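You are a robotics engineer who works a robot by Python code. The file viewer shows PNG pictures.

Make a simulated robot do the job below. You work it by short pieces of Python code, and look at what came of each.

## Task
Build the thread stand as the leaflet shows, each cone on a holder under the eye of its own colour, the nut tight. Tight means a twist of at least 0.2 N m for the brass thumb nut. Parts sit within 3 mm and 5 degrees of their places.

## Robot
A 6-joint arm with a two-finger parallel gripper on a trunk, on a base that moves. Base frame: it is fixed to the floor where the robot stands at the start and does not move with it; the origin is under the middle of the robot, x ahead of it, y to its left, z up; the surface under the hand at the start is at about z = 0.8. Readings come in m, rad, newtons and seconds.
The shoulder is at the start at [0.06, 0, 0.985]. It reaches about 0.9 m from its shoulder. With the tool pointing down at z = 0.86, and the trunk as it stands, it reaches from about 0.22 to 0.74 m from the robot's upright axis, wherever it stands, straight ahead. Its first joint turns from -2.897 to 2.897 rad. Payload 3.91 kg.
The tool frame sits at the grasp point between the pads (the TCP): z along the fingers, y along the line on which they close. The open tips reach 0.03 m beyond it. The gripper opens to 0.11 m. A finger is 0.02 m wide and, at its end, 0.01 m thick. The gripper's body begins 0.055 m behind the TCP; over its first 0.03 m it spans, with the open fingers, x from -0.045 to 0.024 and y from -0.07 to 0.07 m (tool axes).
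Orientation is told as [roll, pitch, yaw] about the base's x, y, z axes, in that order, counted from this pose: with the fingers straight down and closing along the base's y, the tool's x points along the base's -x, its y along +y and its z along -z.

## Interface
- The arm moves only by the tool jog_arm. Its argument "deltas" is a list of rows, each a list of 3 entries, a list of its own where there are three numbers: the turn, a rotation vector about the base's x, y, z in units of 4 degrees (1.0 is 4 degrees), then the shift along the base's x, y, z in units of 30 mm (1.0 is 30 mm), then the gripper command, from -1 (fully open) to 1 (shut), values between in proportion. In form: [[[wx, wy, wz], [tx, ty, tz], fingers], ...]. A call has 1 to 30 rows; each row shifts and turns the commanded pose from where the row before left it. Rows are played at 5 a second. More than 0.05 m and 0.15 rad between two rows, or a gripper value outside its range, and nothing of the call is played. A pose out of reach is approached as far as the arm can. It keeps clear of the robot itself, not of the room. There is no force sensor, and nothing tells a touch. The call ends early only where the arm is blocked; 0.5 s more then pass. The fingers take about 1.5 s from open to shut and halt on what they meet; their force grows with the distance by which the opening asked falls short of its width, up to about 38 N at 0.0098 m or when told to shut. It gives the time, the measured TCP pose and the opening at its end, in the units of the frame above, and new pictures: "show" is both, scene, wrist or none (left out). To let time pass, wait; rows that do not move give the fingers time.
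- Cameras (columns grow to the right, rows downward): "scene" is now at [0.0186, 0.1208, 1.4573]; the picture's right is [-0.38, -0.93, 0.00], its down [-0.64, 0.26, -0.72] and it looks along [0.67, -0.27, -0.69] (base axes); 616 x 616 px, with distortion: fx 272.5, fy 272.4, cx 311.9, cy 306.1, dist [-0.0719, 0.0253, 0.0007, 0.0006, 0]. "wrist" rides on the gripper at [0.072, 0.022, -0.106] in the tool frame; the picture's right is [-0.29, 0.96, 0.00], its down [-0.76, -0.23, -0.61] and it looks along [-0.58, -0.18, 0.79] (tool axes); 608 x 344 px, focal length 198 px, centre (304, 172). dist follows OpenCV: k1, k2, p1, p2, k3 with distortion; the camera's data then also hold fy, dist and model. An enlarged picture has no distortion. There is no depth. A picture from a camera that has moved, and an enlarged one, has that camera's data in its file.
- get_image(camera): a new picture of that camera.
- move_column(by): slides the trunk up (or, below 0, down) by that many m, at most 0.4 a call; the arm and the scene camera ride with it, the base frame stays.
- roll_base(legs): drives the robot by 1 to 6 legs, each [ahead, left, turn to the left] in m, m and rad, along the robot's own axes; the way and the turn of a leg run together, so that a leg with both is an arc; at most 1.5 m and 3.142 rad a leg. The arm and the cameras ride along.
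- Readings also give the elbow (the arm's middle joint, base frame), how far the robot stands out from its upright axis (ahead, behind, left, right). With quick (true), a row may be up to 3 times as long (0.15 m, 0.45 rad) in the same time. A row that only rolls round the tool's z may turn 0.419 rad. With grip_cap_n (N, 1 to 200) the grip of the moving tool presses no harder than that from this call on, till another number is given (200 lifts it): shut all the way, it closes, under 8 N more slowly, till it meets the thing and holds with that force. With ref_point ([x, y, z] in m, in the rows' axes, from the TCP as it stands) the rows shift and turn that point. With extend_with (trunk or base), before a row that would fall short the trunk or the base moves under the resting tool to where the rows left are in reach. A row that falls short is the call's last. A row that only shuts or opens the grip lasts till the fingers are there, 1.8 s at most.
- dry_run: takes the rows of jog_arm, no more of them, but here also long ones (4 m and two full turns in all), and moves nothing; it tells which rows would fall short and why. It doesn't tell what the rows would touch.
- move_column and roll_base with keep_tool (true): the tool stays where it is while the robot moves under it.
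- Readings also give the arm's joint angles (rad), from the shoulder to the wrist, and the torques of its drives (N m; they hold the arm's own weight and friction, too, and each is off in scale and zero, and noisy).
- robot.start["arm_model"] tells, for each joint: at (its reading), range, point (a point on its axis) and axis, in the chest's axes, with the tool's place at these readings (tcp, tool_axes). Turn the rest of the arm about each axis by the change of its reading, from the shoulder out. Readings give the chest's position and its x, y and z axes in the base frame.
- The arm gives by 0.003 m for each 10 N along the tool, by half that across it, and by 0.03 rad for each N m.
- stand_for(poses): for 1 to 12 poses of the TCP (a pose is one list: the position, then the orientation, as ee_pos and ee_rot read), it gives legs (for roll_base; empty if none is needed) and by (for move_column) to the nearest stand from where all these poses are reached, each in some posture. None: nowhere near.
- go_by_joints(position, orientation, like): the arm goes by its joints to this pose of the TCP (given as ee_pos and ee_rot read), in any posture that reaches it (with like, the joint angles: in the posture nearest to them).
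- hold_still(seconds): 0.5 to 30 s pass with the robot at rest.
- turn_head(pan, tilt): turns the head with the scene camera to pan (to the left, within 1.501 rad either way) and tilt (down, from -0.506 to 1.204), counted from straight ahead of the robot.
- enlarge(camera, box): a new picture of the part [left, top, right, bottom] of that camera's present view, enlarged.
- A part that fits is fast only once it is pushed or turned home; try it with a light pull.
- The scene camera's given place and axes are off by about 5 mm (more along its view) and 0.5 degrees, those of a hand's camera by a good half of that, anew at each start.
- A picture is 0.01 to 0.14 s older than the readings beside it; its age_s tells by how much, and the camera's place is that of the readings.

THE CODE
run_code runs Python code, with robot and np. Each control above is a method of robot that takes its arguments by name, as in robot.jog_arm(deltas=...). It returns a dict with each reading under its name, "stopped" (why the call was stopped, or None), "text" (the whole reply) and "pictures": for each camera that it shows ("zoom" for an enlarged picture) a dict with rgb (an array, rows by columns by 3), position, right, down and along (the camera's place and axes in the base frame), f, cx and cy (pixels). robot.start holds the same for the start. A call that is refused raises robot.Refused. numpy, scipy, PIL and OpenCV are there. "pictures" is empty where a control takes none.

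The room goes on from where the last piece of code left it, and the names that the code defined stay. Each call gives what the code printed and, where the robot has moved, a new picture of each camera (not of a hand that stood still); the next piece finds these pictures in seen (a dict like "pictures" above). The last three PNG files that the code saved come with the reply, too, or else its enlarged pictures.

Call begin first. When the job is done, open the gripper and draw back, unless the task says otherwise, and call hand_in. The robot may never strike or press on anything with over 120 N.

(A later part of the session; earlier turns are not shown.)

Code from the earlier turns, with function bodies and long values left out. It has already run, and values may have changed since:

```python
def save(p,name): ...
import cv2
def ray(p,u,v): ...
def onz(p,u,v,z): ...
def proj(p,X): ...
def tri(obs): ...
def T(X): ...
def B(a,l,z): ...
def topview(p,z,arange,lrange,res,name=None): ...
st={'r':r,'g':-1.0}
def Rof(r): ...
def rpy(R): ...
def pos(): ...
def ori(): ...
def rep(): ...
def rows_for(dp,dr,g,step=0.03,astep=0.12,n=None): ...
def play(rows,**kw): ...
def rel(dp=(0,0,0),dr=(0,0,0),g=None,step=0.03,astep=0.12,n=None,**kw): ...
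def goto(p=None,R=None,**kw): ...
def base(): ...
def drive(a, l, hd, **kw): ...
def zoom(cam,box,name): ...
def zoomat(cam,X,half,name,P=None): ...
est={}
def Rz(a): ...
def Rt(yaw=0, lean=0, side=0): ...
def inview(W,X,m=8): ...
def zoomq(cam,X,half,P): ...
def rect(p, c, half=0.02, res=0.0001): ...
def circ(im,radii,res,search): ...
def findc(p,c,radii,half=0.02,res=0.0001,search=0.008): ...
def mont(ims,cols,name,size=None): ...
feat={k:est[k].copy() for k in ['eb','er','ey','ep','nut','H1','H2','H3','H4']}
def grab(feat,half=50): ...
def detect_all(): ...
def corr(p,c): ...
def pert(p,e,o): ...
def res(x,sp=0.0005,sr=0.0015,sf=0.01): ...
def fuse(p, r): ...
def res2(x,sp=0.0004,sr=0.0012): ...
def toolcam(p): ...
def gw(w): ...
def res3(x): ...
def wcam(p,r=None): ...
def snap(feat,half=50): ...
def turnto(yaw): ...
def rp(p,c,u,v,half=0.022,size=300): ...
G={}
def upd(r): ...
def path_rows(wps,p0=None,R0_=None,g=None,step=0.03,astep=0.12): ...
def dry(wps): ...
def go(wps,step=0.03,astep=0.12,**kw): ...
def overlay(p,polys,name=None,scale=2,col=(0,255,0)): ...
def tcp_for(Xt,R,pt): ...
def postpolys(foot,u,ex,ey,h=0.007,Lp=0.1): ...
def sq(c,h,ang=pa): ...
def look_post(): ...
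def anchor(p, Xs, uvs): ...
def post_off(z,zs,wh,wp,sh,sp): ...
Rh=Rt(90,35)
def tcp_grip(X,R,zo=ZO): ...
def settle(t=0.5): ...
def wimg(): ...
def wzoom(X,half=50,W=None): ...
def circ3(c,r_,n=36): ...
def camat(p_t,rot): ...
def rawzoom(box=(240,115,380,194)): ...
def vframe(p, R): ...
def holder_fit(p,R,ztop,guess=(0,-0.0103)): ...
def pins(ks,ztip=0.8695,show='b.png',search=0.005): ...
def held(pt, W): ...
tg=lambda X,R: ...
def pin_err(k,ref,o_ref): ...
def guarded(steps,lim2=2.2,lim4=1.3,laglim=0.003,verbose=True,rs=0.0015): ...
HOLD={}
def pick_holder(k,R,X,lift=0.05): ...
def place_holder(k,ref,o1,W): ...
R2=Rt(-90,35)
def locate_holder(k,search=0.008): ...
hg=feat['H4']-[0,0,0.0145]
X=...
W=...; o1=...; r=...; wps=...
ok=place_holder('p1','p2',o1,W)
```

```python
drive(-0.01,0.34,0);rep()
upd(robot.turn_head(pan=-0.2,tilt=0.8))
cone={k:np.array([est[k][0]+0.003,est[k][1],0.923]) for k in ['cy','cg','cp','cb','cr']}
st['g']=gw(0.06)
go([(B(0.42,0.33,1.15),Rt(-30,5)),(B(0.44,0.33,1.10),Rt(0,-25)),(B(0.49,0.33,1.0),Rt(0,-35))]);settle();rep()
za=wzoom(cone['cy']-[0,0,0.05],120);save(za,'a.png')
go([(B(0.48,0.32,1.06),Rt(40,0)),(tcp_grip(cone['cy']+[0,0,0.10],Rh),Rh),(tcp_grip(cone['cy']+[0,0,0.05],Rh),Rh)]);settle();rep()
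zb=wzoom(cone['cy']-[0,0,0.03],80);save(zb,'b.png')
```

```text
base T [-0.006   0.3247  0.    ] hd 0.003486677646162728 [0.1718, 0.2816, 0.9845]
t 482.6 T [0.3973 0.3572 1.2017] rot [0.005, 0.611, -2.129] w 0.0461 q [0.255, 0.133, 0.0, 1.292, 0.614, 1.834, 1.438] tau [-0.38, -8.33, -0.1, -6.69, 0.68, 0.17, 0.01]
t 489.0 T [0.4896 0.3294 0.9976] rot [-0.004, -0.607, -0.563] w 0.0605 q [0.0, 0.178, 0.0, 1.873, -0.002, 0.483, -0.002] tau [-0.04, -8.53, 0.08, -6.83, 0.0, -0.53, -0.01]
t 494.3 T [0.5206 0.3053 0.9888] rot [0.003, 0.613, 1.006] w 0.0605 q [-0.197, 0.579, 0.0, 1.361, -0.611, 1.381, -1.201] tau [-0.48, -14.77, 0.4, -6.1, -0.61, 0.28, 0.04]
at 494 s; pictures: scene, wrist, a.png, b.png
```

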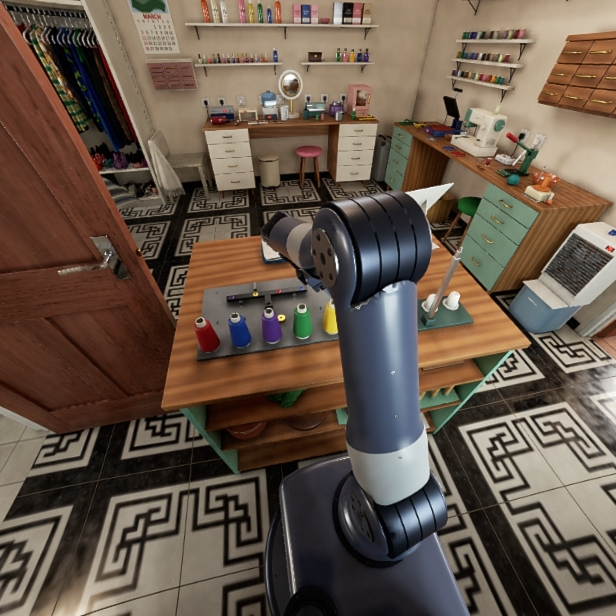

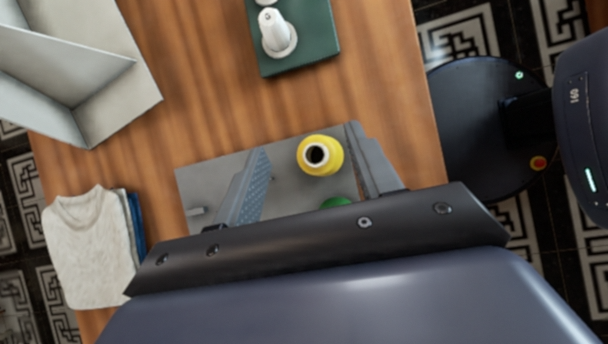

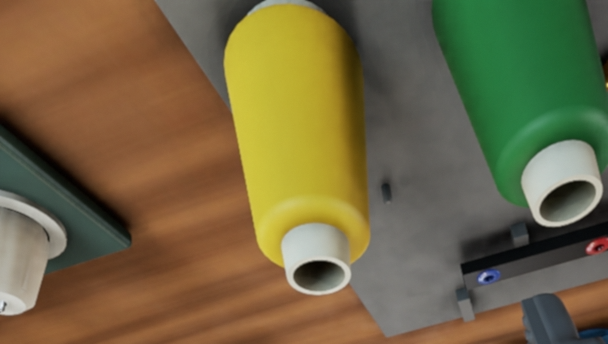

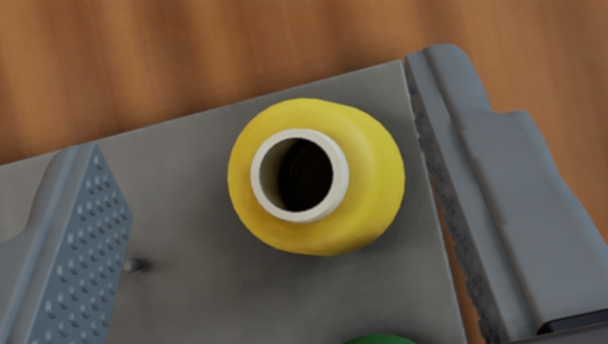

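```python
X,e=tri([(za,319,276),(zb,297,175)]);print(T(X),e);ct=T(X)
Xc,r_,s_,vis=findc(zb,ct,np.arange(0.0085,0.0105,0.0002),half=0.035,search=0.006);print(Xc,r_,s_)
Xc2,r2,s2,vis2=findc(zb,ct,np.arange(0.011,0.0135,0.0002),half=0.035,search=0.006);print(Xc2,r2,s2)
def on_cyl(p,u,v,c,r_):
    o,d=ray(p,u,v);o2=o[:2]-B(*c)[:2];a_=d[:2]@d[:2];b_=2*o2@d[:2];c_=o2@o2-r_*r_
    t=(-b_-np.sqrt(b_*b_-4*a_*c_))/(2*a_);return T(o+t*d)
print('collar base',on_cyl(za,313,223,Xc,0.0127),'collar top front',on_cyl(za,318,257,Xc,0.012))
for zz in [0.815,0.82,0.825]:
    print(zz,findc(zb,np.r_[Xc[:2],zz],np.arange(0.026,0.032,0.0002),half=0.045,search=0.006)[:3])
print(findc(zb,np.r_[Xc[:2],0.903],np.arange(0.018,0.023,0.0002),half=0.045,search=0.006)[:3])
mont([vis,vis2],2,'a.png',500)
```

```text
[0.5193 0.2939 0.9239] [0. 0.]
[0.5197 0.2938 0.9239] 0.009300000000000003 13.919704
[0.5188 0.2942 0.9239] 0.012200000000000003 11.633573
collar base [0.5079 0.2984 0.9107] collar top front [0.5086 0.2985 0.9247]
0.815 (array([0.5203, 0.2931, 0.815 ]), np.float64(0.030199999999999973), np.float32(6.1793585))
0.82 (array([0.52  , 0.2933, 0.82  ]), np.float64(0.029799999999999976), np.float32(6.180841))
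0.825 (array([0.5196, 0.2934, 0.825 ]), np.float64(0.02919999999999998), np.float32(6.254286))
(array([0.52  , 0.2935, 0.903 ]), np.float64(0.021599999999999977), np.float32(6.5381126))
at 494 s; pictures: a.png
```

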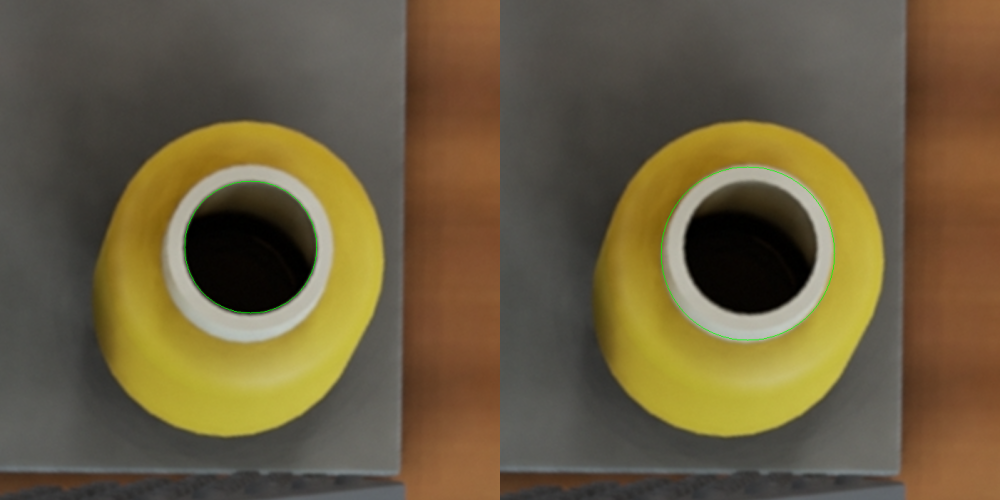

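```python
ZC=0.022;CT=0.924
for k in cone: cone[k][2]=CT
def locate_cone(k,search=0.008):
    z=wzoom(cone[k]-[0,0,0.02],85)
    X,r_,s_,vis=findc(z,cone[k],np.arange(0.009,0.0098,0.0001),half=0.025,search=search);print(k,X,(X-cone[k])*1000,round(r_,4),round(float(s_),1))
    return X,s_,z
def cone_fit(p,R,zt,gs):
    q=vframe(p,R)
    Xt,r1,s1,v1=findc(q,[gs[0],gs[1],zt],np.arange(0.009,0.0098,0.0001),half=0.02,res=0.00008,search=0.006)
    Xf,r2,s2,v2=findc(q,[gs[0],gs[1],zt-0.104],np.arange(0.0294,0.0304,0.0002),half=0.045,res=0.00015,search=0.008)
    print('top',Xt,round(r1,5),round(float(s1),1),'base',Xf,round(r2,5),round(float(s2),1))
    return Xt,Xf,[cv2.resize(v1,(400,400)),cv2.resize(v2,(400,400))]
def pick_cone(k,R,lift=0.06):
    X,s_,z=locate_cone(k)
    if s_<7: save(z,'a.png');print('not found');return False
    cone[k]=X.copy();dz=np.array([0,0,0.021]);st['g']=gw(0.066)
    go([(tcp_grip(X-dz+[0,0,0.03],R,ZC),R)],step=0.012);settle()
    X,s_,z=locate_cone(k)
    if s_<7 or np.linalg.norm(X-cone[k])>0.004: print('cone not where expected');save(z,'a.png');return False
    rel(tcp_grip(X-dz,R,ZC)-pos(),step=0.008);settle()
    for i in range(2):
        X,s_,z=locate_cone(k);off=X-dz-T(pos()+ori()[:,2]*ZC);print('grip offset',off*1000)
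        if s_<7 or np.abs(off).max()>0.006: save(z,'a.png');return False
        if np.abs(off).max()<0.0015: break
        rel(B(*off)*0.7,n=1);settle()
    rep();Rg=ori();pg=pos();zp=rawzoom((230,110,390,200))
    rel(g=gw(0.050));rel(g=1.0,grip_cap_n=20);settle(0.8);rep()
    rel(B(0,0,0.012),step=0.003);rel(B(0,0,lift-0.012),step=0.012);settle();rep();zl=rawzoom((230,110,390,200))
    zt=CT-pg[2];gs=T(Rg[:,2]*ZC)[:2];ims=[]
    for p in [zp,zl]:
        Xt,Xf,v=cone_fit(p,Rg,zt,gs);ims+=v
    mont(ims,4,'b.png',300)
    HOLD.update(R=Rg,zt=zt,gs=gs,pt=Rg.T@B(Xf[0],Xf[1],0.8065-pg[2]),top=Rg.T@B(*Xt))
    print('tilt deg',np.degrees((Xt-Xf)[:2]/0.104),HOLD['pt'])
    return True
cone['cy']=Xc.copy()
ok=pick_cone('cy',Rh);print(ok)
```

```text
cy [0.5196 0.2939 0.9239] [-0.1  0.1  0. ] 0.0094 17.7
cy [0.5199 0.2953 0.9239] [0.3 1.4 0. ] 0.0094 19.0
cy [0.5201 0.2946 0.9239] [0.5 0.7 0. ] 0.0095 19.0
grip offset [-0.5711 -1.5218 -0.6771]
cy [0.5193 0.2942 0.9239] [-0.3  0.3  0. ] 0.0094 20.8
grip offset [-0.9246 -0.5725  1.3229]
t 498.5 T [0.5203 0.3073 0.9197] rot [0.004, 0.606, 1.005] w 0.0664 q [-0.201, 0.675, 0.0, 1.436, -0.63, 1.241, -1.096] tau [-0.37, -15.94, 0.09, -5.25, -0.62, 0.36, 0.04]
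t 501.7 T [0.5204 0.3073 0.92  ] rot [0.002, 0.612, 1.005] w 0.0417 q [-0.202, 0.675, 0.0, 1.436, -0.634, 1.243, -1.093] tau [0.14, -14.99, 0.39, -5.56, -0.49, 0.05, 0.03]
t 504.7 T [0.5193 0.305  0.9804] rot [0.001, 0.61, 1.003] w 0.0417 q [-0.199, 0.586, 0.0, 1.377, -0.613, 1.361, -1.185] tau [-0.28, -15.04, 0.15, -6.3, -0.76, 0.28, 0.0]
top [-0.0011 -0.0131  0.0043] 0.0094 20.4 base [-0.0007 -0.0137 -0.0997] 0.0298 7.8
top [ 0.0001 -0.0129  0.0043] 0.0094 20.8 base [ 0.0073 -0.0205 -0.0997] 0.0296 4.7
tilt deg [-3.917   4.2035] [-0.0476 -0.0077  0.1047]
True
at 505 s; pictures: scene, wrist, b.png
```

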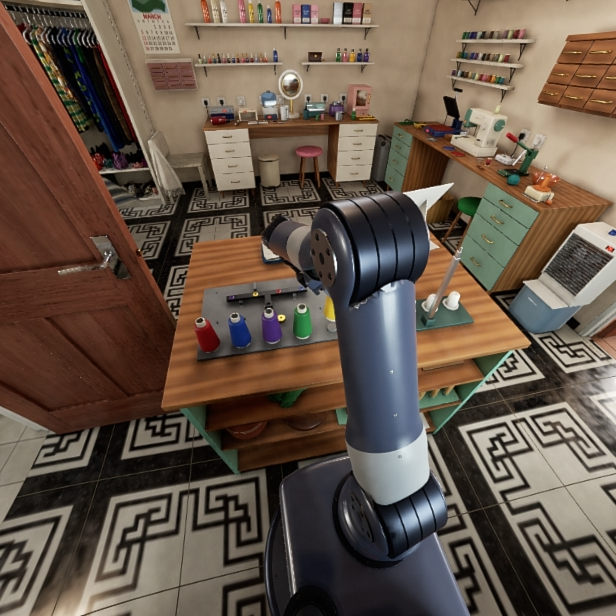

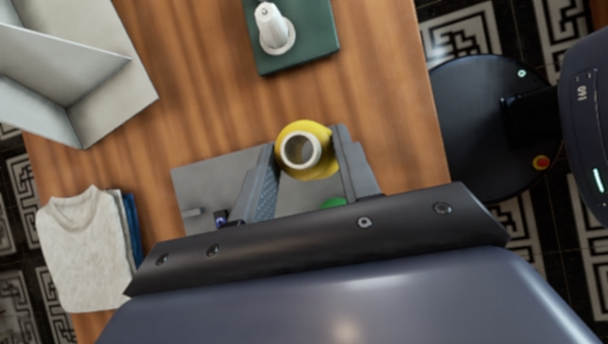

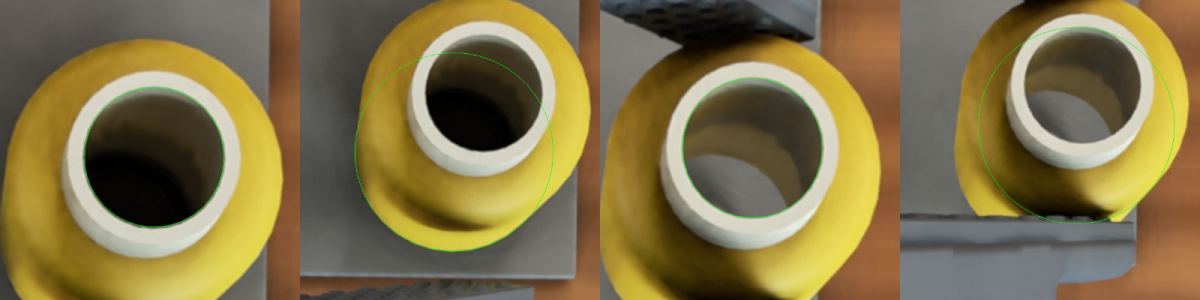

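```python
hb_t=HOLD['R'].T@B(0.0002,-0.0133,0.8065-0.9197)
G['p1'][:2]=[0.5345,-0.1228];G['p2'][:2]=[0.5370,-0.0450];G['p3'][:2]=[0.5395,0.0325];G['p4'][:2]=[0.5419,0.1100]
wps=[(tg([0.52,0.28,0.90],Rh),Rh),(tg(G['p3']+[0,0.055,0.025],Rh),Rh)]
r=dry(wps+[(tg(G['p3']+[0,0,-0.06],Rh),Rh)])
go(wps,step=0.02);settle();rep()
o1,W=pins(['p2','p3']);print('held',held(hb_t,W));cone_fit(rawzoom((230,110,390,200)),HOLD['R'],HOLD['zt'],HOLD['gs']);
```

```text
every row is in reach
t 508.8 T [0.5375 0.102  1.0056] rot [0.002, 0.612, 1.005] w 0.0417 q [0.222, 0.609, 0.0, 1.257, -0.642, 1.204, -1.578] tau [-0.23, -16.42, 0.11, -7.11, -0.77, 0.07, 0.05]
p2 [ 0.5377 -0.0449  0.8695] [0.72 0.12] 0.0014 8.9
p3 [0.5401 0.0332 0.8695] [0.64 0.72] 0.0017 6.4
held [0.5389 0.0888 0.8917]
top [ 0.0001 -0.0129  0.0043] 0.0094 20.6 base [ 0.0073 -0.0199 -0.0997] 0.0296 4.5
at 509 s; pictures: scene, wrist, b.png
```

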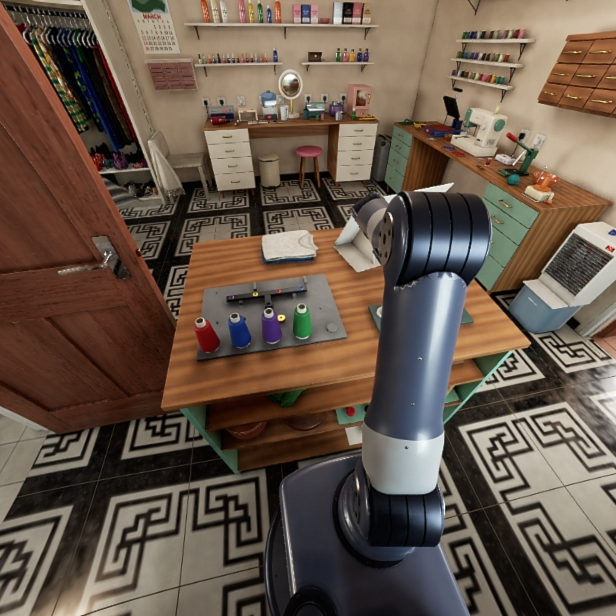

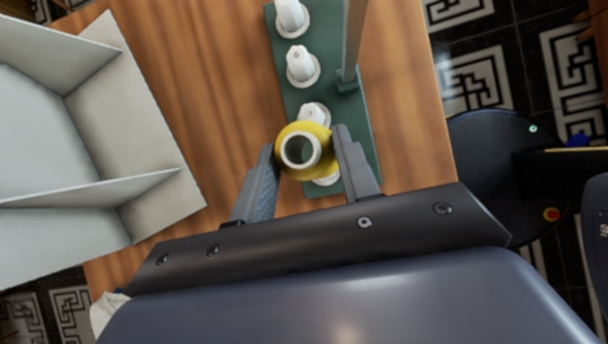

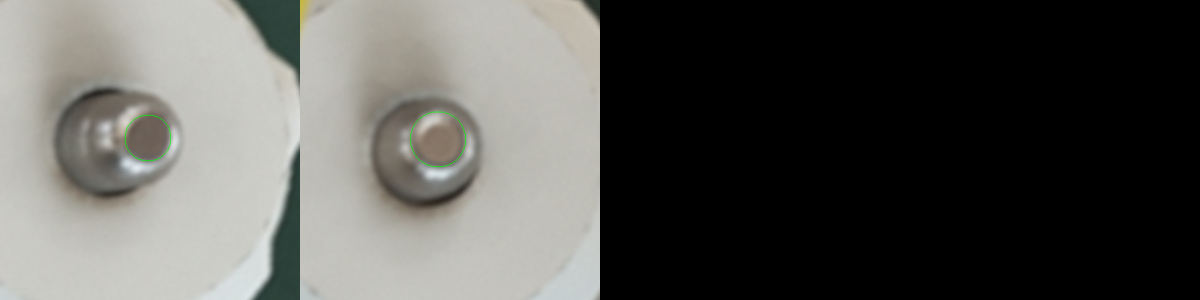

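```python
def place_cone(k,ref,o1,W):
    d=o1[k]-held(hb_t,W);d[2]=d[2]+0.008
    rel(B(*d),step=0.012);settle()
    for i in range(4):
        if ref: e=pin_err(k,ref,o1)
        else: e=held(hb_t,wimg())-o1[k];print('err mm',e*1000)
        if np.hypot(*e[:2])<0.001: break
        if np.hypot(*e[:2])>0.005: print('large error');return False
        rel(B(-0.6*e[0],-0.6*e[1],0),n=1);settle()
    z1=rawzoom((230,110,390,200))
    ok,c=guarded([0.008,0.006,0.006,0.008,0.008,0.008,0.006],lim2=3,lim4=1.8,rs=0.002)
    z2=rawzoom((230,110,390,200));print('bottom z',held(hb_t,wimg()))
    if ok: ok,c=guarded([0.003]*3+[0.002]*6,lim2=3.5,lim4=2.0,laglim=0.004)
    z3=rawzoom((230,110,390,200));mont([z1['rgb'],z2['rgb'],z3['rgb']],2,'a.png');print('bottom z',held(hb_t,wimg()))
    cone_fit(z3,HOLD['R'],HOLD['zt'],HOLD['gs']);return not ok
ok=place_cone('p3','p2',o1,W);print(ok)
```

```text
p2 [ 0.5373 -0.0472  0.8695] [ 0.32 -2.24] 0.0014 6.4
err mm [ 1.2114  0.1439 10.1998]
p2 [ 0.5376 -0.046   0.8695] [ 0.56 -1.  ] 0.0014 6.3
err mm [ 0.4257  0.5632 10.3256]
cum 0.0080 [0.5389 0.0481 0.9858] lag 0.0012 dtau [ 0.01  0.19  0.09  0.03  0.01 -0.03  0.  ]
cum 0.0140 [0.541  0.0477 0.9775] lag -0.0011 dtau [ 0.04 -0.4   0.14  0.13  0.05  0.02 -0.03]
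cum 0.0200 [0.5395 0.0477 0.9731] lag 0.0005 dtau [ 0.21 -0.27 -0.14 -0.1   0.06  0.05 -0.01]
cum 0.0280 [0.5392 0.0463 0.965 ] lag 0.0004 dtau [ 0.12 -0.3   0.06  0.31 -0.01  0.01  0.03]
cum 0.0360 [0.5397 0.0489 0.9567] lag 0.0001 dtau [ 0.01 -0.5  -0.16  0.21  0.01  0.08 -0.04]
cum 0.0440 [0.5391 0.047  0.9493] lag 0.0007 dtau [ 0.08 -0.78 -0.18  0.    0.07  0.03 -0.01]
cum 0.0500 [0.5401 0.048  0.9429] lag 0.0003 dtau [-0.04 -0.89  0.07  0.66  0.08  0.05  0.01]
bottom z [0.5403 0.0337 0.83  ]
cum 0.0030 [0.5394 0.0487 0.9384] lag -0.0015 dtau [ 0.26  0.48 -0.3  -0.2  -0.05  0.07  0.  ]
cum 0.0060 [0.5396 0.0486 0.9374] lag 0.0005 dtau [ 0.26  0.41 -0.31 -0.35 -0.02  0.05  0.  ]
cum 0.0090 [0.5385 0.0482 0.9352] lag 0.0013 dtau [-0.01  0.1  -0.18 -0.05 -0.07  0.02  0.01]
cum 0.0110 [0.5399 0.0479 0.9322] lag 0.0003 dtau [ 0.29  0.22 -0.07 -0.25 -0.02  0.04  0.02]
cum 0.0130 [0.5407 0.048  0.929 ] lag -0.0009 dtau [ 0.19 -0.05 -0.31  0.12  0.05 -0.03  0.01]
cum 0.0150 [0.5403 0.0478 0.9289] lag 0.0010 dtau [ 0.08  2.27 -0.21  1.16  0.17  0.09 -0.05]
cum 0.0170 [0.5402 0.0478 0.9288] lag 0.0029 dtau [ 0.82  4.63 -0.46  2.12  0.58 -0.06 -0.05]
bottom z [0.5412 0.0339 0.8161]
top [ 0.0001 -0.013   0.0043] 0.0094 21.4 base [ 0.0067 -0.0191 -0.0997] 0.0304 4.9
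True
at 530 s; pictures: scene, wrist, b.png, a.png
```

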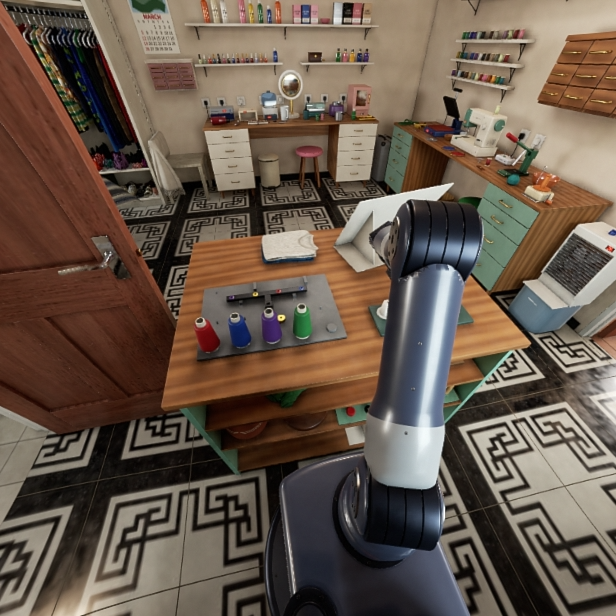

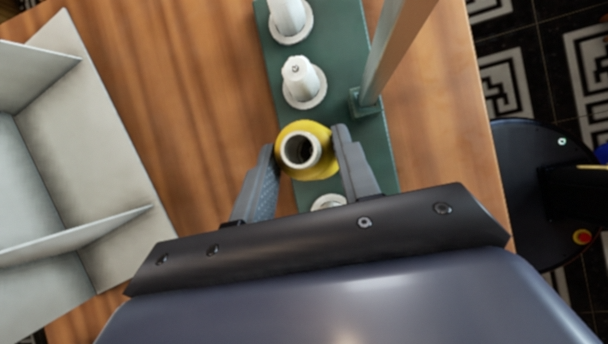

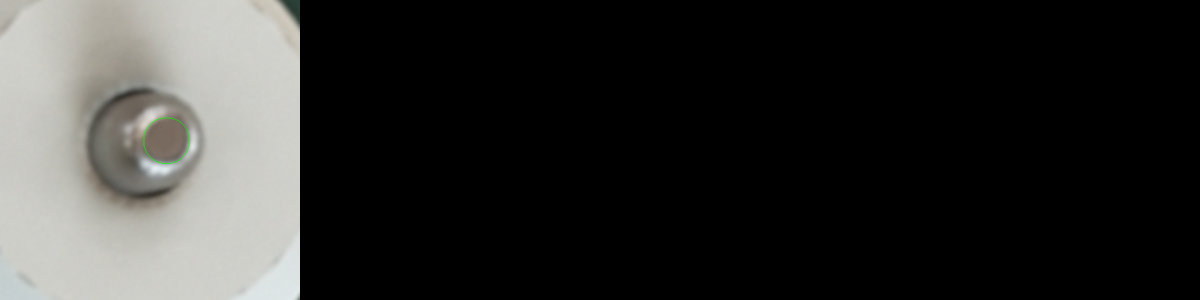

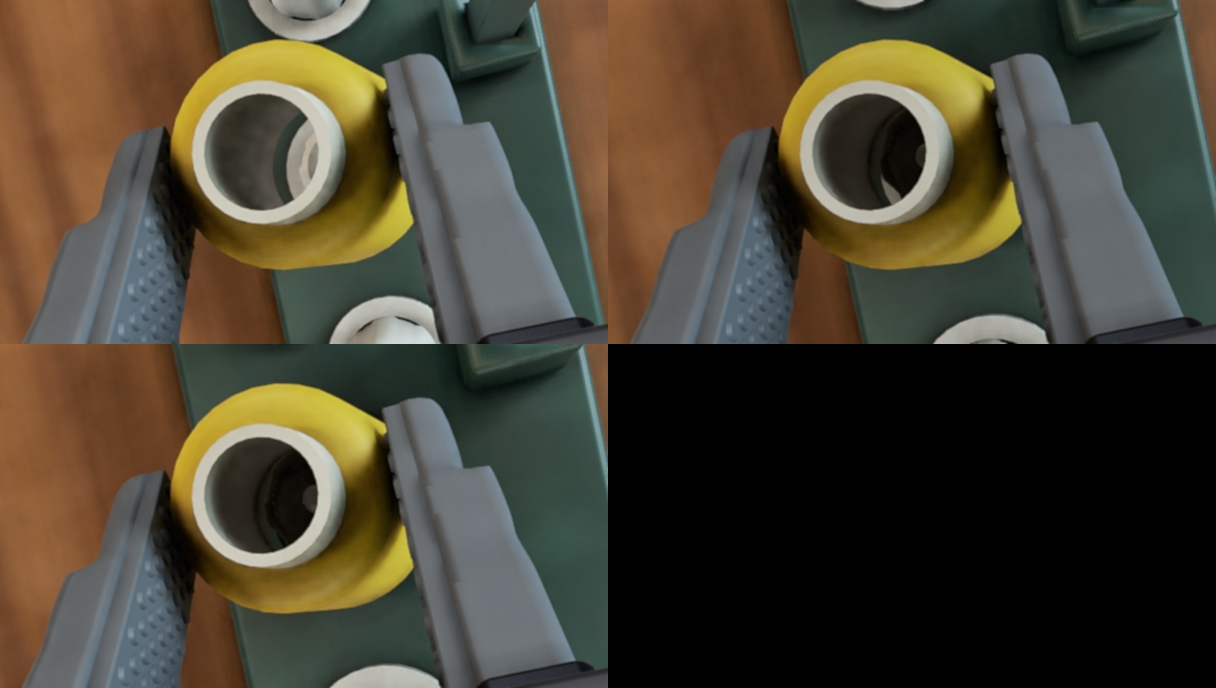

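```python
def release_cone(sgn):
    rel(B(0,0,0.003),n=2);rel(g=gw(0.060));settle(0.6)
    rel(B(0,sgn*0.010,0.05),step=0.01);rel(B(0.0,sgn*0.04,0.03))
release_cone(1);z=wzoom(np.r_[G['p3'][:2],0.9],90);save(z,'a.png')
cone['y_on']=np.r_[G['p3'][:2],0.9335];locate_cone('y_on')
def pick_cone2(k,R,lift=0.06):
    X,s_,z=locate_cone(k)
    if s_<7: save(z,'a.png');print('not found');return False
    cone[k]=X.copy();dz=np.array([0,0,0.021]);st['g']=gw(0.066)
    go([(tcp_grip(X-dz+[0,0,0.03],R,ZC),R)],step=0.012);settle()
    X,s_,z=locate_cone(k)
    if s_<7 or np.linalg.norm(X-cone[k])>0.004: print('cone not where expected');save(z,'a.png');return False
    rel(tcp_grip(X-dz,R,ZC)-pos(),step=0.008);settle()
    for i in range(2):
        X,s_,z=locate_cone(k);off=X-dz-T(pos()+ori()[:,2]*ZC);print('grip offset',off*1000)
        if s_<7 or np.abs(off).max()>0.006: save(z,'a.png');return False
        if np.abs(off).max()<0.0015: break
        rel(B(*off)*0.7,n=1);settle()
    rep();Rg=ori();pg=pos();zp=rawzoom((230,110,390,200))
    rel(g=gw(0.050));rel(g=1.0,grip_cap_n=20);settle(0.8);rep()
    rel(B(0,0,0.012),step=0.003);rel(B(0,0,lift-0.012),step=0.012);settle();rep();zl=rawzoom((230,110,390,200))
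    zt=CT-pg[2];gs=T(Rg[:,2]*ZC)[:2]
    Xt0,Xf0,v0=cone_fit(zp,Rg,zt,gs);Xt,_,v1=cone_fit(zl,Rg,zt,gs)
    mont([zp['rgb'],zl['rgb']],2,'b.png');print('top shift mm',(Xt-Xt0)*1000)
    HOLD.update(R=Rg,zt=zt,gs=gs,pt=Rg.T@B(Xt[0],Xt[1],0.8065-pg[2]))
    return np.linalg.norm(Xt-Xt0)<0.003 and st['r']['width']>0.038
st['g']=gw(0.066)
go([(B(0.53,0.20,1.03),Rh),(tcp_grip(cone['cp']+[0,0,0.08],Rh,ZC),Rh),(tcp_grip(cone['cp']+[0,0,0.045],Rh,ZC),Rh)]);settle()
ok=pick_cone2('cp',Rh);print(ok)
```

```text
y_on [0.5403 0.0348 0.9335] [0.8 2.3 0. ] 0.0093 22.3
cp [0.5214 0.4744 0.924 ] [2.3 2.6 0. ] 0.0094 20.2
cp [0.5223 0.4741 0.924 ] [ 0.9 -0.3  0. ] 0.0094 22.0
cp [0.522 0.474 0.924] [ 0.6 -0.4  0. ] 0.0094 25.2
grip offset [-0.811  -0.7535  1.1196]
t 542.7 T [0.5228 0.4874 0.9199] rot [0.0, 0.611, 1.003] w 0.066 q [-0.532, 0.829, 0.0, 1.162, -0.518, 1.501, -0.909] tau [0.12, -18.28, 0.26, -6.21, -0.55, 0.46, 0.03]
t 545.2 T [0.5216 0.4881 0.9202] rot [-0.001, 0.612, 1.003] w 0.0419 q [-0.532, 0.827, 0.0, 1.162, -0.52, 1.501, -0.909] tau [-0.3, -17.05, 0.27, -5.14, -0.17, 0.34, -0.05]
t 548.1 T [0.5236 0.4868 0.9813] rot [0.001, 0.608, 1.007] w 0.0419 q [-0.529, 0.756, 0.0, 1.089, -0.517, 1.627, -0.984] tau [-0.16, -17.88, 0.12, -6.42, -0.67, 0.43, 0.03]
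top [-0.0007 -0.0129  0.0041] 0.0094 22.5 base [ 0.0057 -0.0192 -0.0999] 0.0302 3.2
top [ 0.0004 -0.0129  0.0041] 0.0094 23.1 base [ 0.0079 -0.0206 -0.0999] 0.0296 3.9
top shift mm [1.04 0.   0.  ]
True
at 548 s; pictures: scene, wrist, a.png, b.png
```

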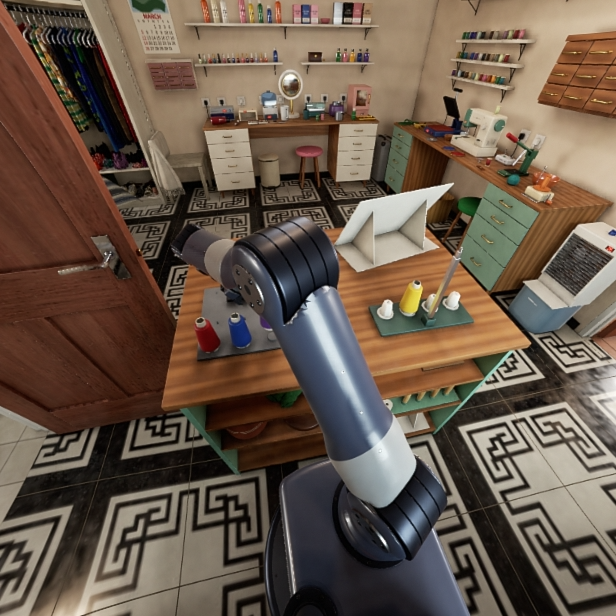

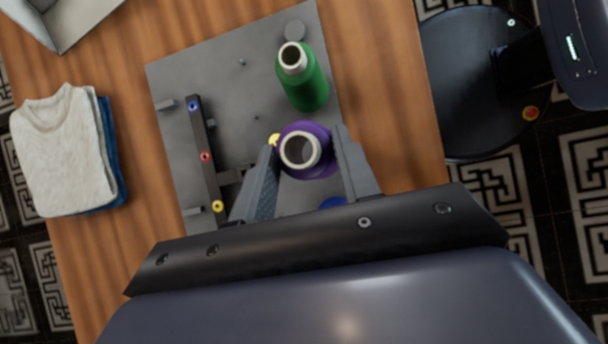

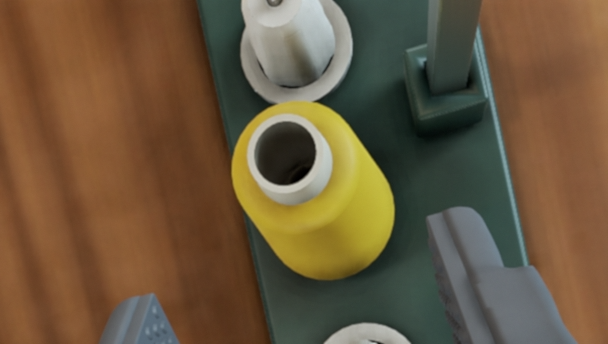

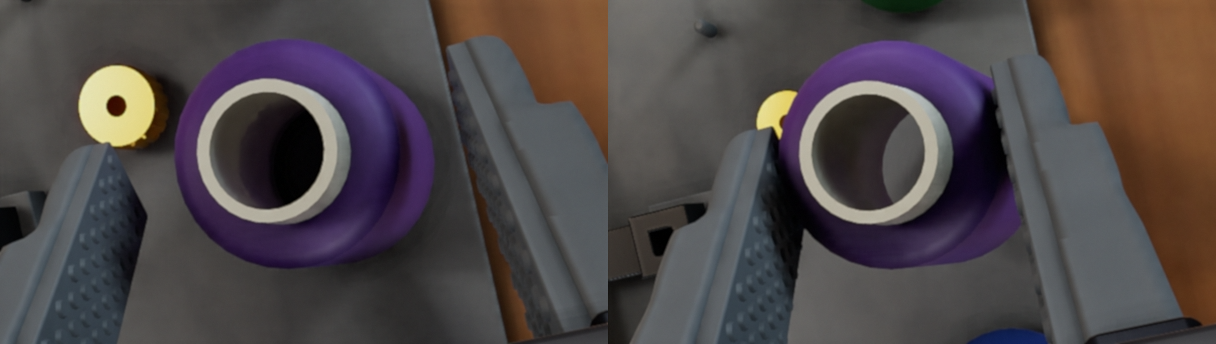

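```python
hb_t=HOLD['pt']
wps=[(tg([0.523,0.474,0.95],Rh),Rh),(tg([0.53,0.25,0.95],Rh),Rh),(tg(G['p4']+[0,0.055,0.025],Rh),Rh)]
r=dry(wps)
go(wps,step=0.02);settle();rep()
o1,W=pins(['p4']);print('held',held(hb_t,W));cone_fit(rawzoom((230,110,390,200)),HOLD['R'],HOLD['zt'],HOLD['gs']);
```

```text
every row is in reach
t 554.2 T [0.5412 0.1773 1.0069] rot [0.0, 0.609, 1.004] w 0.0419 q [0.072, 0.588, 0.0, 1.285, -0.637, 1.285, -1.454] tau [-0.23, -15.8, 0.27, -6.89, -0.74, 0.15, 0.01]
p4 [0.5421 0.1114 0.8695] [0.2  1.36] 0.0017 8.0
held [0.542  0.1649 0.8928]
top [ 0.0004 -0.0129  0.0041] 0.0094 23.1 base [ 0.0079 -0.0204 -0.0999] 0.0298 5.0
at 554 s; pictures: scene, wrist, b.png
```

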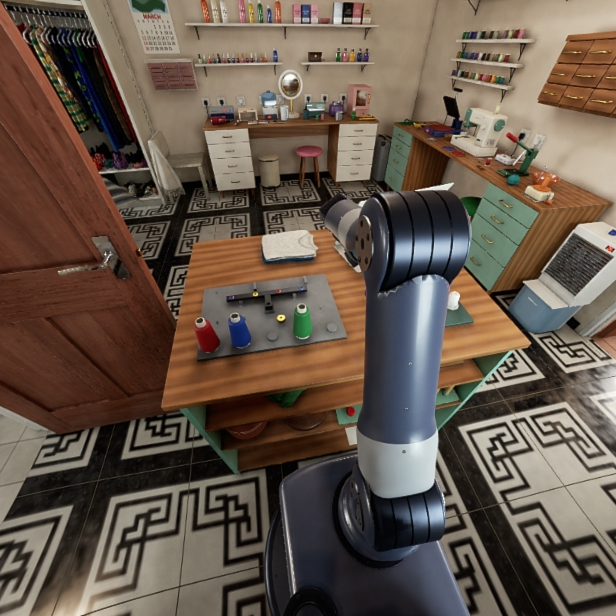

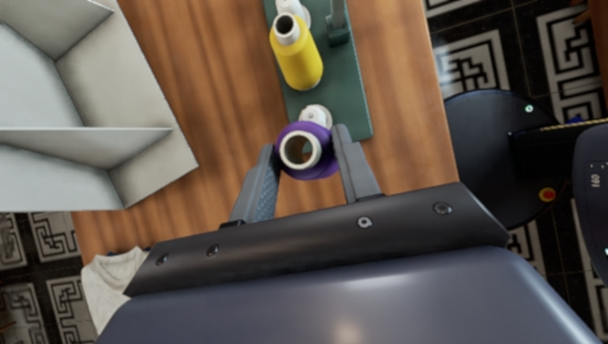

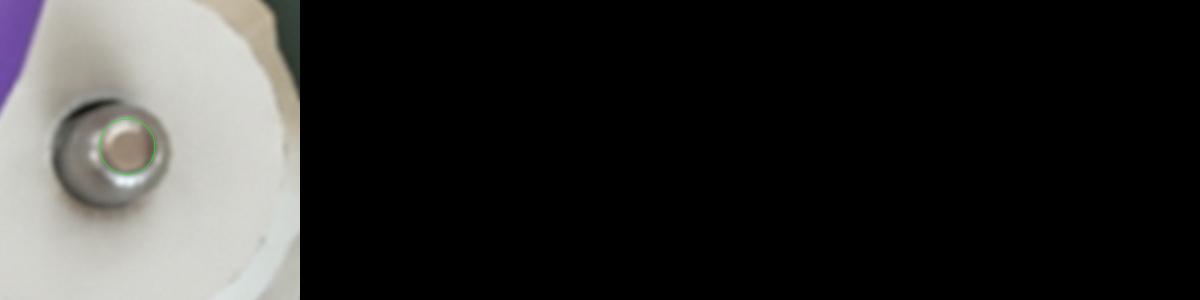

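```python
o1['p4'][:2]=(o1['p4'][:2]+G['p4'][:2])/2
ok=place_cone('p4',None,o1,W);print(ok)
if ok and held(hb_t,wimg())[2]<0.819:
    release_cone(1);z=wzoom(np.r_[G['p4'][:2],0.9]-[0,0.03,0],130);save(z,'b.png')
```

```text
err mm [-2.0328 -0.9167  9.2721]
err mm [ 0.8206 -0.9842  9.2194]
err mm [-1.6394 -0.4982  8.8793]
err mm [-0.2399  0.0596  9.5587]
cum 0.0080 [0.5418 0.1228 0.9851] lag 0.0008 dtau [-0.18  0.08  0.04 -0.19 -0.08  0.09  0.  ]
cum 0.0140 [0.541  0.1226 0.9797] lag 0.0014 dtau [ 0.08  0.26  0.04 -0.02 -0.03  0.04 -0.04]
cum 0.0200 [0.5415 0.123  0.9738] lag 0.0015 dtau [-0.17 -0.28 -0.08 -0.11  0.    0.12 -0.05]
cum 0.0280 [0.5413 0.1235 0.9635] lag -0.0008 dtau [-0.12 -0.13  0.07 -0.08  0.01  0.08 -0.05]
cum 0.0360 [0.5411 0.1255 0.9554] lag -0.0009 dtau [-0.14  0.1   0.    0.16 -0.02  0.13 -0.01]
cum 0.0440 [0.5411 0.126  0.9476] lag -0.0007 dtau [ 0.15 -0.18 -0.18  0.4   0.    0.12 -0.01]
cum 0.0500 [0.5422 0.124  0.9432] lag 0.0009 dtau [-0.2  -0.4  -0.15  0.26 -0.02  0.15 -0.03]
bottom z [0.5422 0.111  0.8294]
cum 0.0030 [0.5423 0.1248 0.939 ] lag -0.0012 dtau [ 0.64 -0.04 -0.08 -0.04  0.03  0.01  0.02]
cum 0.0060 [0.5411 0.1243 0.936 ] lag -0.0012 dtau [ 0.27 -0.01  0.18  0.08  0.   -0.03  0.02]
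cum 0.0090 [0.5418 0.1252 0.9329] lag -0.0013 dtau [ 0.25 -0.06 -0.02  0.34  0.05  0.03  0.01]
cum 0.0110 [0.5419 0.124  0.9331] lag 0.0009 dtau [ 0.45 -0.19 -0.06  0.19 -0.04  0.03 -0.02]
cum 0.0130 [0.5434 0.1239 0.9298] lag -0.0004 dtau [ 0.21  0.57 -0.14  1.    0.29 -0.03 -0.02]
cum 0.0150 [0.5421 0.1249 0.9305] lag 0.0023 dtau [-0.12  2.31  0.05  1.98  0.67 -0.11 -0.05]
cum 0.0170 [0.5422 0.125  0.9305] lag 0.0043 dtau [ 0.14  5.28 -0.08  3.    1.14 -0.61 -0.06]
bottom z [0.543  0.1116 0.8168]
top [ 0.0004 -0.0129  0.0041] 0.0094 22.3 base [ 0.0078 -0.0206 -0.0999] 0.0298 4.7
True
at 583 s; pictures: scene, wrist, a.png, b.png
```

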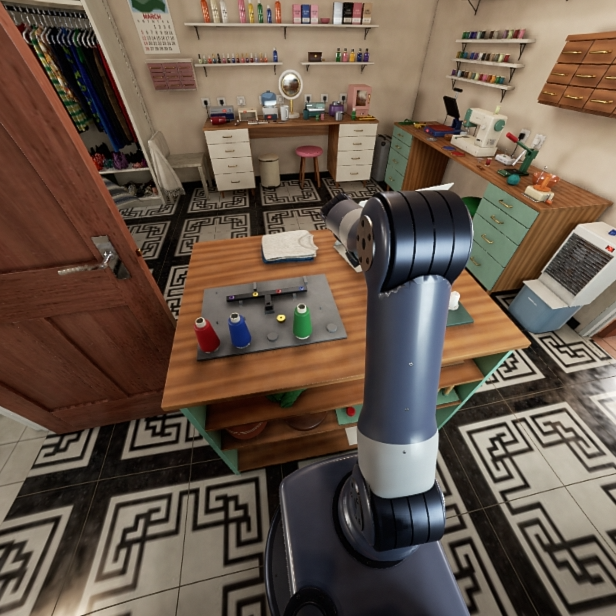

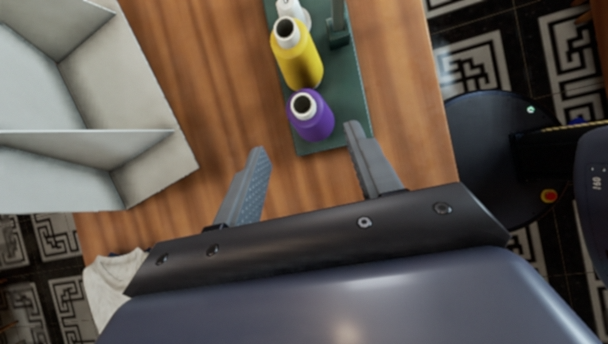

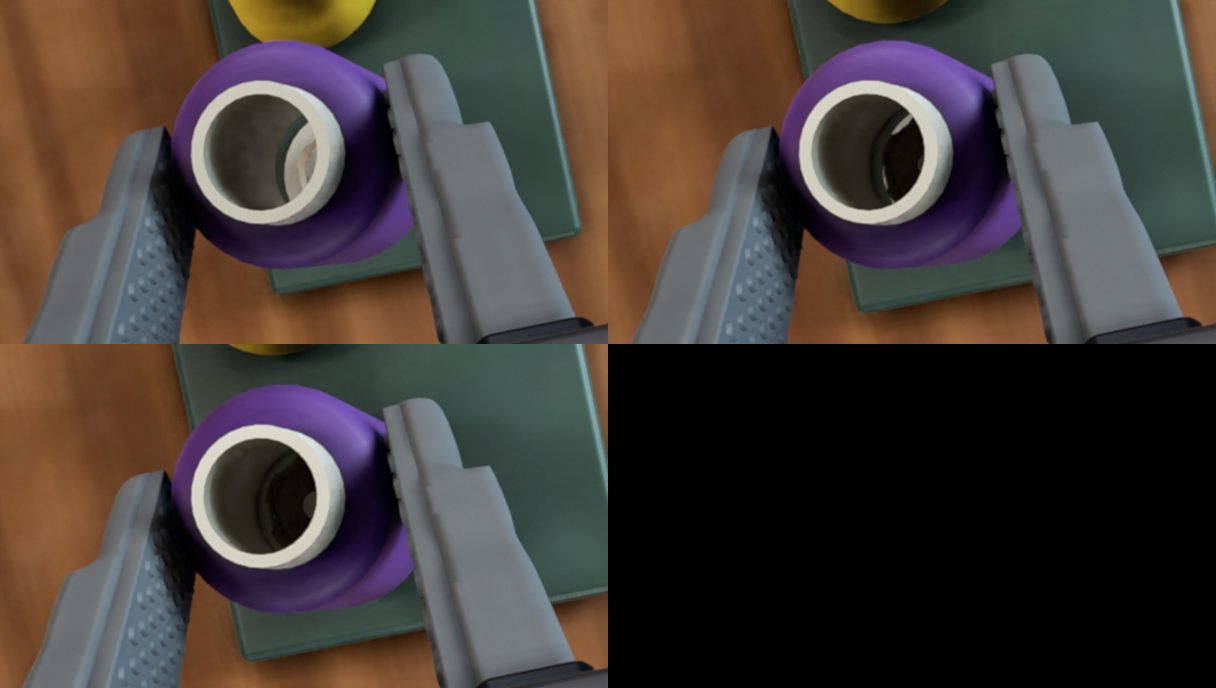

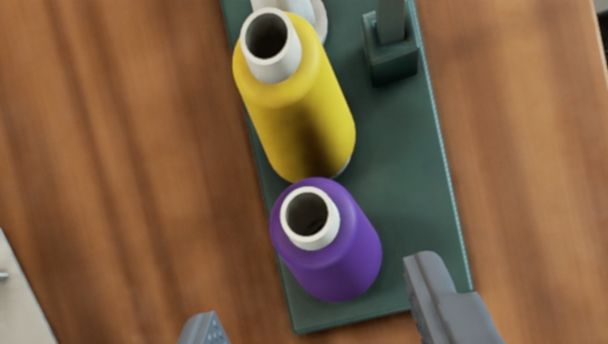

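```python
st['g']=gw(0.066)
cone['cr'][:2]+=0.0025;cone['cb'][:2]+=0.0025
wps=[(B(0.54,0.28,1.06),Rt(60,10)),(B(0.52,0.45,1.08),Rt(-30,5)),(B(0.52,0.60,1.05),Rt(-90,25)),(tcp_grip(cone['cr']+[0,0,0.08],R2,ZC),R2),(tcp_grip(cone['cr']+[0,0,0.045],R2,ZC),R2)]
r=dry(wps+[(tcp_grip(cone['cr']-[0,0,0.021],R2,ZC),R2)])
if 'every row' in r['text']:
    go(wps);settle();ok=pick_cone2('cr',R2);print(ok)
```

```text
every row is in reach
cr [0.5227 0.6539 0.924 ] [-0.3  0.6  0. ] 0.0094 15.8
cr [0.5226 0.6544 0.924 ] [-0.1  0.5  0. ] 0.0094 16.2
cr [0.5231 0.6549 0.924 ] [0.4 1.  0. ] 0.0094 15.9
grip offset [-0.8642 -0.4066  3.07  ]
cr [0.5218 0.6552 0.924 ] [-0.9  1.3  0. ] 0.0095 17.0
grip offset [-0.6005 -0.8908 -0.73  ]
t 595.4 T [0.5224 0.6435 0.9218] rot [0.0, 0.607, -2.136] w 0.0659 q [-0.396, 0.744, 0.0, 1.312, 0.703, 0.955, 1.585] tau [-0.35, -16.83, 0.14, -6.14, 0.51, 0.03, 0.03]
t 598.1 T [0.5223 0.6432 0.922 ] rot [-0.004, 0.609, -2.139] w 0.0421 q [-0.394, 0.745, 0.0, 1.311, 0.705, 0.958, 1.587] tau [-0.57, -17.23, 0.35, -6.15, 0.58, 0.18, 0.04]
t 601.0 T [0.5239 0.6406 0.9823] rot [-0.005, 0.609, -2.139] w 0.0421 q [-0.391, 0.667, 0.0, 1.241, 0.648, 1.079, 1.691] tau [-0.34, -17.06, 0.15, -6.8, 0.67, -0.06, 0.01]
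top [0.0001 0.0119 0.0022] 0.0095 20.2 base [-0.0003  0.0122 -0.1018] 0.0298 4.4
top [-0.0007  0.0122  0.0022] 0.0096 16.7 base [-0.008   0.0191 -0.1018] 0.0298 4.1
top shift mm [-0.8   0.32  0.  ]
True
at 601 s; pictures: scene, wrist, b.png
```

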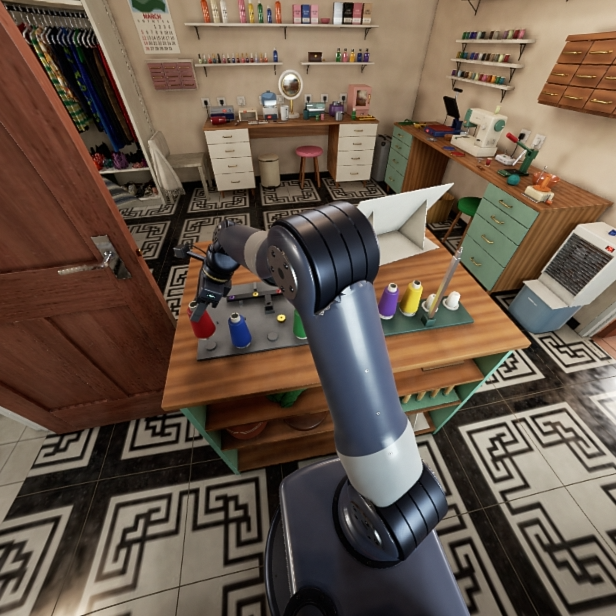

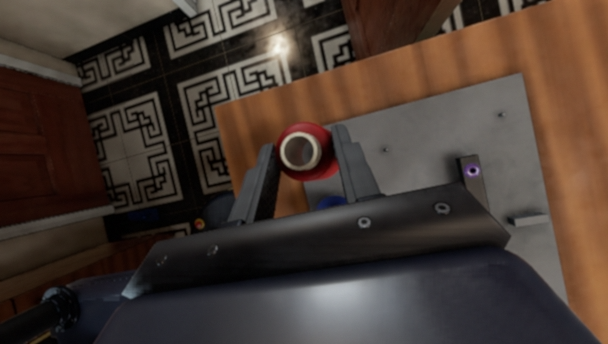

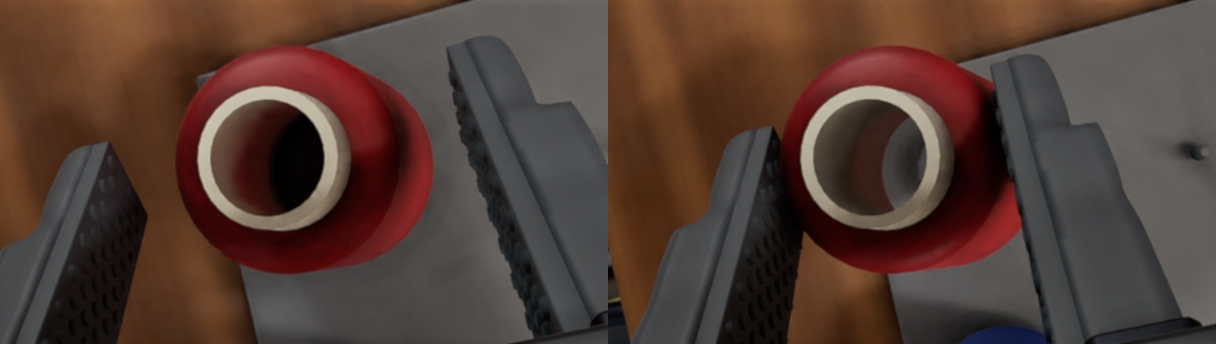

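```python
def carry_right(lstand):
    p=T(pos())
    wps=[(B(p[0],p[1],1.08),R2),(B(0.42,0.45,1.16),R2),(B(0.38,0.37,1.23),R2)]
    r=dry(wps)
    if 'every row' not in r['text']: return False
    go(wps,step=0.025);drive(-0.01,lstand,0);rep()
    upd(robot.turn_head(pan=0.05,tilt=0.85));return True
hb_t=HOLD['pt']
if carry_right(-0.20):
    wps=[(B(0.40,-0.16,1.23),R2),(B(0.535,-0.15,1.12),R2),(tg(G['p2']+[0,-0.055,0.025],R2),R2)]
    r=dry(wps)
    go(wps,step=0.02);settle();rep()
    o1,W=pins(['p2']);print('held',held(hb_t,W));cone_fit(rawzoom((230,110,390,200)),HOLD['R'],HOLD['zt'],HOLD['gs']);
```

```text
every row is in reach
base T [-0.0056 -0.1939  0.    ] hd 0.021486677646162744 [-0.1118, -0.1639, 0.9849]
t 609.1 T [ 0.3772 -0.1466  1.231 ] rot [0.007, 0.614, -2.107] w 0.0421 q [0.234, 0.082, 0.0, 1.253, 0.634, 1.892, 1.513] tau [-0.67, -7.81, 0.4, -7.01, 0.71, 0.03, 0.04]
every row is in reach
t 615.1 T [ 0.5389 -0.1146  1.009 ] rot [0.004, 0.612, -2.135] w 0.0421 q [0.098, 0.578, 0.0, 1.292, 0.627, 1.367, 1.335] tau [-0.21, -15.66, 0.09, -7.04, 0.78, 0.21, 0.0]
p2 [ 0.5382 -0.0451  0.8695] [ 1.16 -0.08] 0.0018 8.0
held [ 0.539  -0.1018  0.8943]
top [-0.0007  0.0122  0.0022] 0.0095 25.1 base [-0.008   0.0191 -0.1018] 0.0298 5.5
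at 615 s; pictures: scene, wrist, b.png
```

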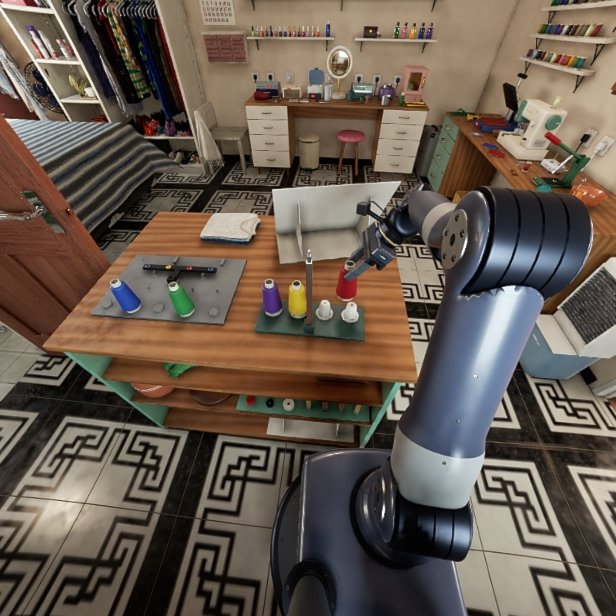

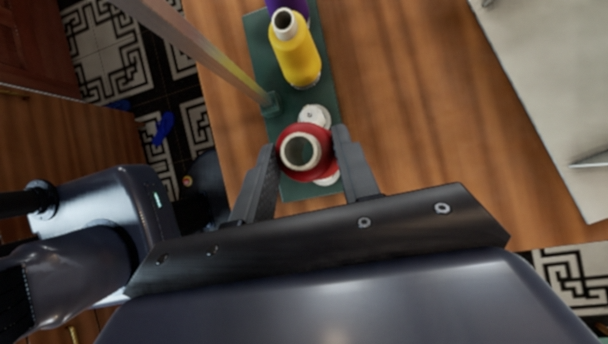

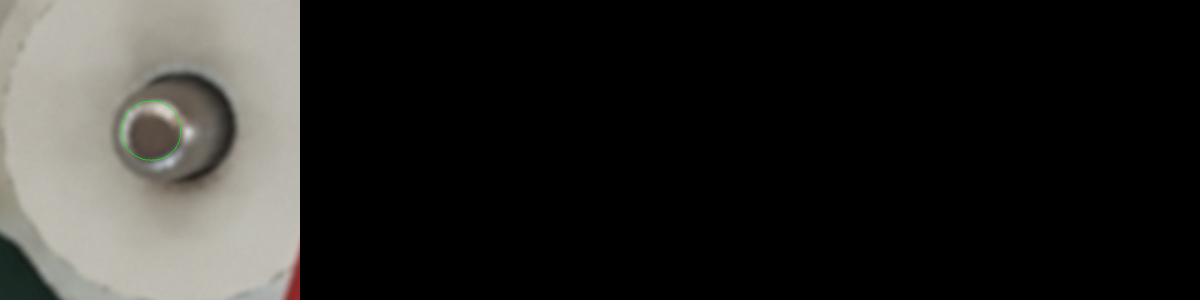

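```python
o1['p2'][:2]=(o1['p2'][:2]+G['p2'][:2])/2
ok=place_cone('p2',None,o1,W);print(ok)
if ok and held(hb_t,wimg())[2]<0.819:
    release_cone(-1)
    go([(B(0.50,-0.16,1.12),R2),(B(0.39,-0.17,1.20),R2)]);rep()
    zoomat('scene',B(0.53,0,0.88),65,'c.png')
```

```text
err mm [-2.6638 -0.1003  8.4176]
err mm [-1.0749  0.0902  8.6539]
err mm [0.4309 0.6605 8.1051]
cum 0.0080 [ 0.5396 -0.0568  0.9852] lag -0.0002 dtau [ 0.47 -0.08  0.02 -0.12  0.02  0.01  0.03]
cum 0.0140 [ 0.539  -0.0572  0.9793] lag -0.0001 dtau [ 0.52  0.01 -0.41 -0.25 -0.02 -0.04  0.06]
cum 0.0200 [ 0.5391 -0.0562  0.9749] lag 0.0015 dtau [ 0.05 -0.36 -0.15  0.22 -0.05  0.03  0.09]
cum 0.0280 [ 0.5395 -0.0583  0.9646] lag -0.0008 dtau [ 0.17 -0.23 -0.28  0.17 -0.02  0.01  0.02]
cum 0.0360 [ 0.539  -0.059   0.9585] lag 0.0011 dtau [ 0.23 -0.03 -0.19 -0.19 -0.01  0.07  0.04]
cum 0.0440 [ 0.5382 -0.0573  0.9502] lag 0.0008 dtau [ 0.05 -0.45 -0.05  0.27 -0.03  0.03  0.04]
cum 0.0500 [ 0.5402 -0.056   0.9437] lag 0.0003 dtau [ 0.3  -0.7   0.1   0.38 -0.01  0.08  0.05]
bottom z [ 0.5382 -0.043   0.8285]
cum 0.0030 [ 0.5394 -0.0571  0.9408] lag 0.0001 dtau [-0.14  0.41  0.02 -0.27 -0.02 -0.01 -0.03]
cum 0.0060 [ 0.5395 -0.0577  0.938 ] lag 0.0003 dtau [-0.04  0.41 -0.26 -0.04 -0.03 -0.02 -0.03]
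cum 0.0090 [ 0.5396 -0.0571  0.9345] lag -0.0002 dtau [-0.32  0.07 -0.48  0.36  0.   -0.05 -0.04]
cum 0.0110 [ 0.54   -0.0573  0.9328] lag 0.0001 dtau [-0.12  0.28  0.03  0.13  0.01 -0.01 -0.03]
cum 0.0130 [ 0.5391 -0.0578  0.9308] lag 0.0001 dtau [-0.01  0.09 -0.18  0.19 -0.01  0.02  0.01]
cum 0.0150 [ 0.5391 -0.0563  0.9303] lag 0.0016 dtau [-0.3   1.4  -0.12  0.58 -0.33 -0.4  -0.12]
cum 0.0170 [ 0.5393 -0.0574  0.9296] lag 0.0029 dtau [ 0.55  4.33 -0.27  2.59 -1.37 -0.49 -0.12]
bottom z [ 0.538  -0.0442  0.8141]
top [-0.0007  0.0122  0.0022] 0.0095 20.7 base [-0.008   0.0194 -0.1018] 0.0298 4.3
True
t 644.8 T [ 0.3902 -0.1693  1.2002] rot [-0.006, 0.606, -2.141] w 0.0597 q [0.286, 0.117, 0.0, 1.307, 0.606, 1.841, 1.442] tau [-0.66, -7.37, 0.16, -7.09, 0.59, 0.22, -0.02]
at 645 s; pictures: scene, wrist, a.png, c.png
```

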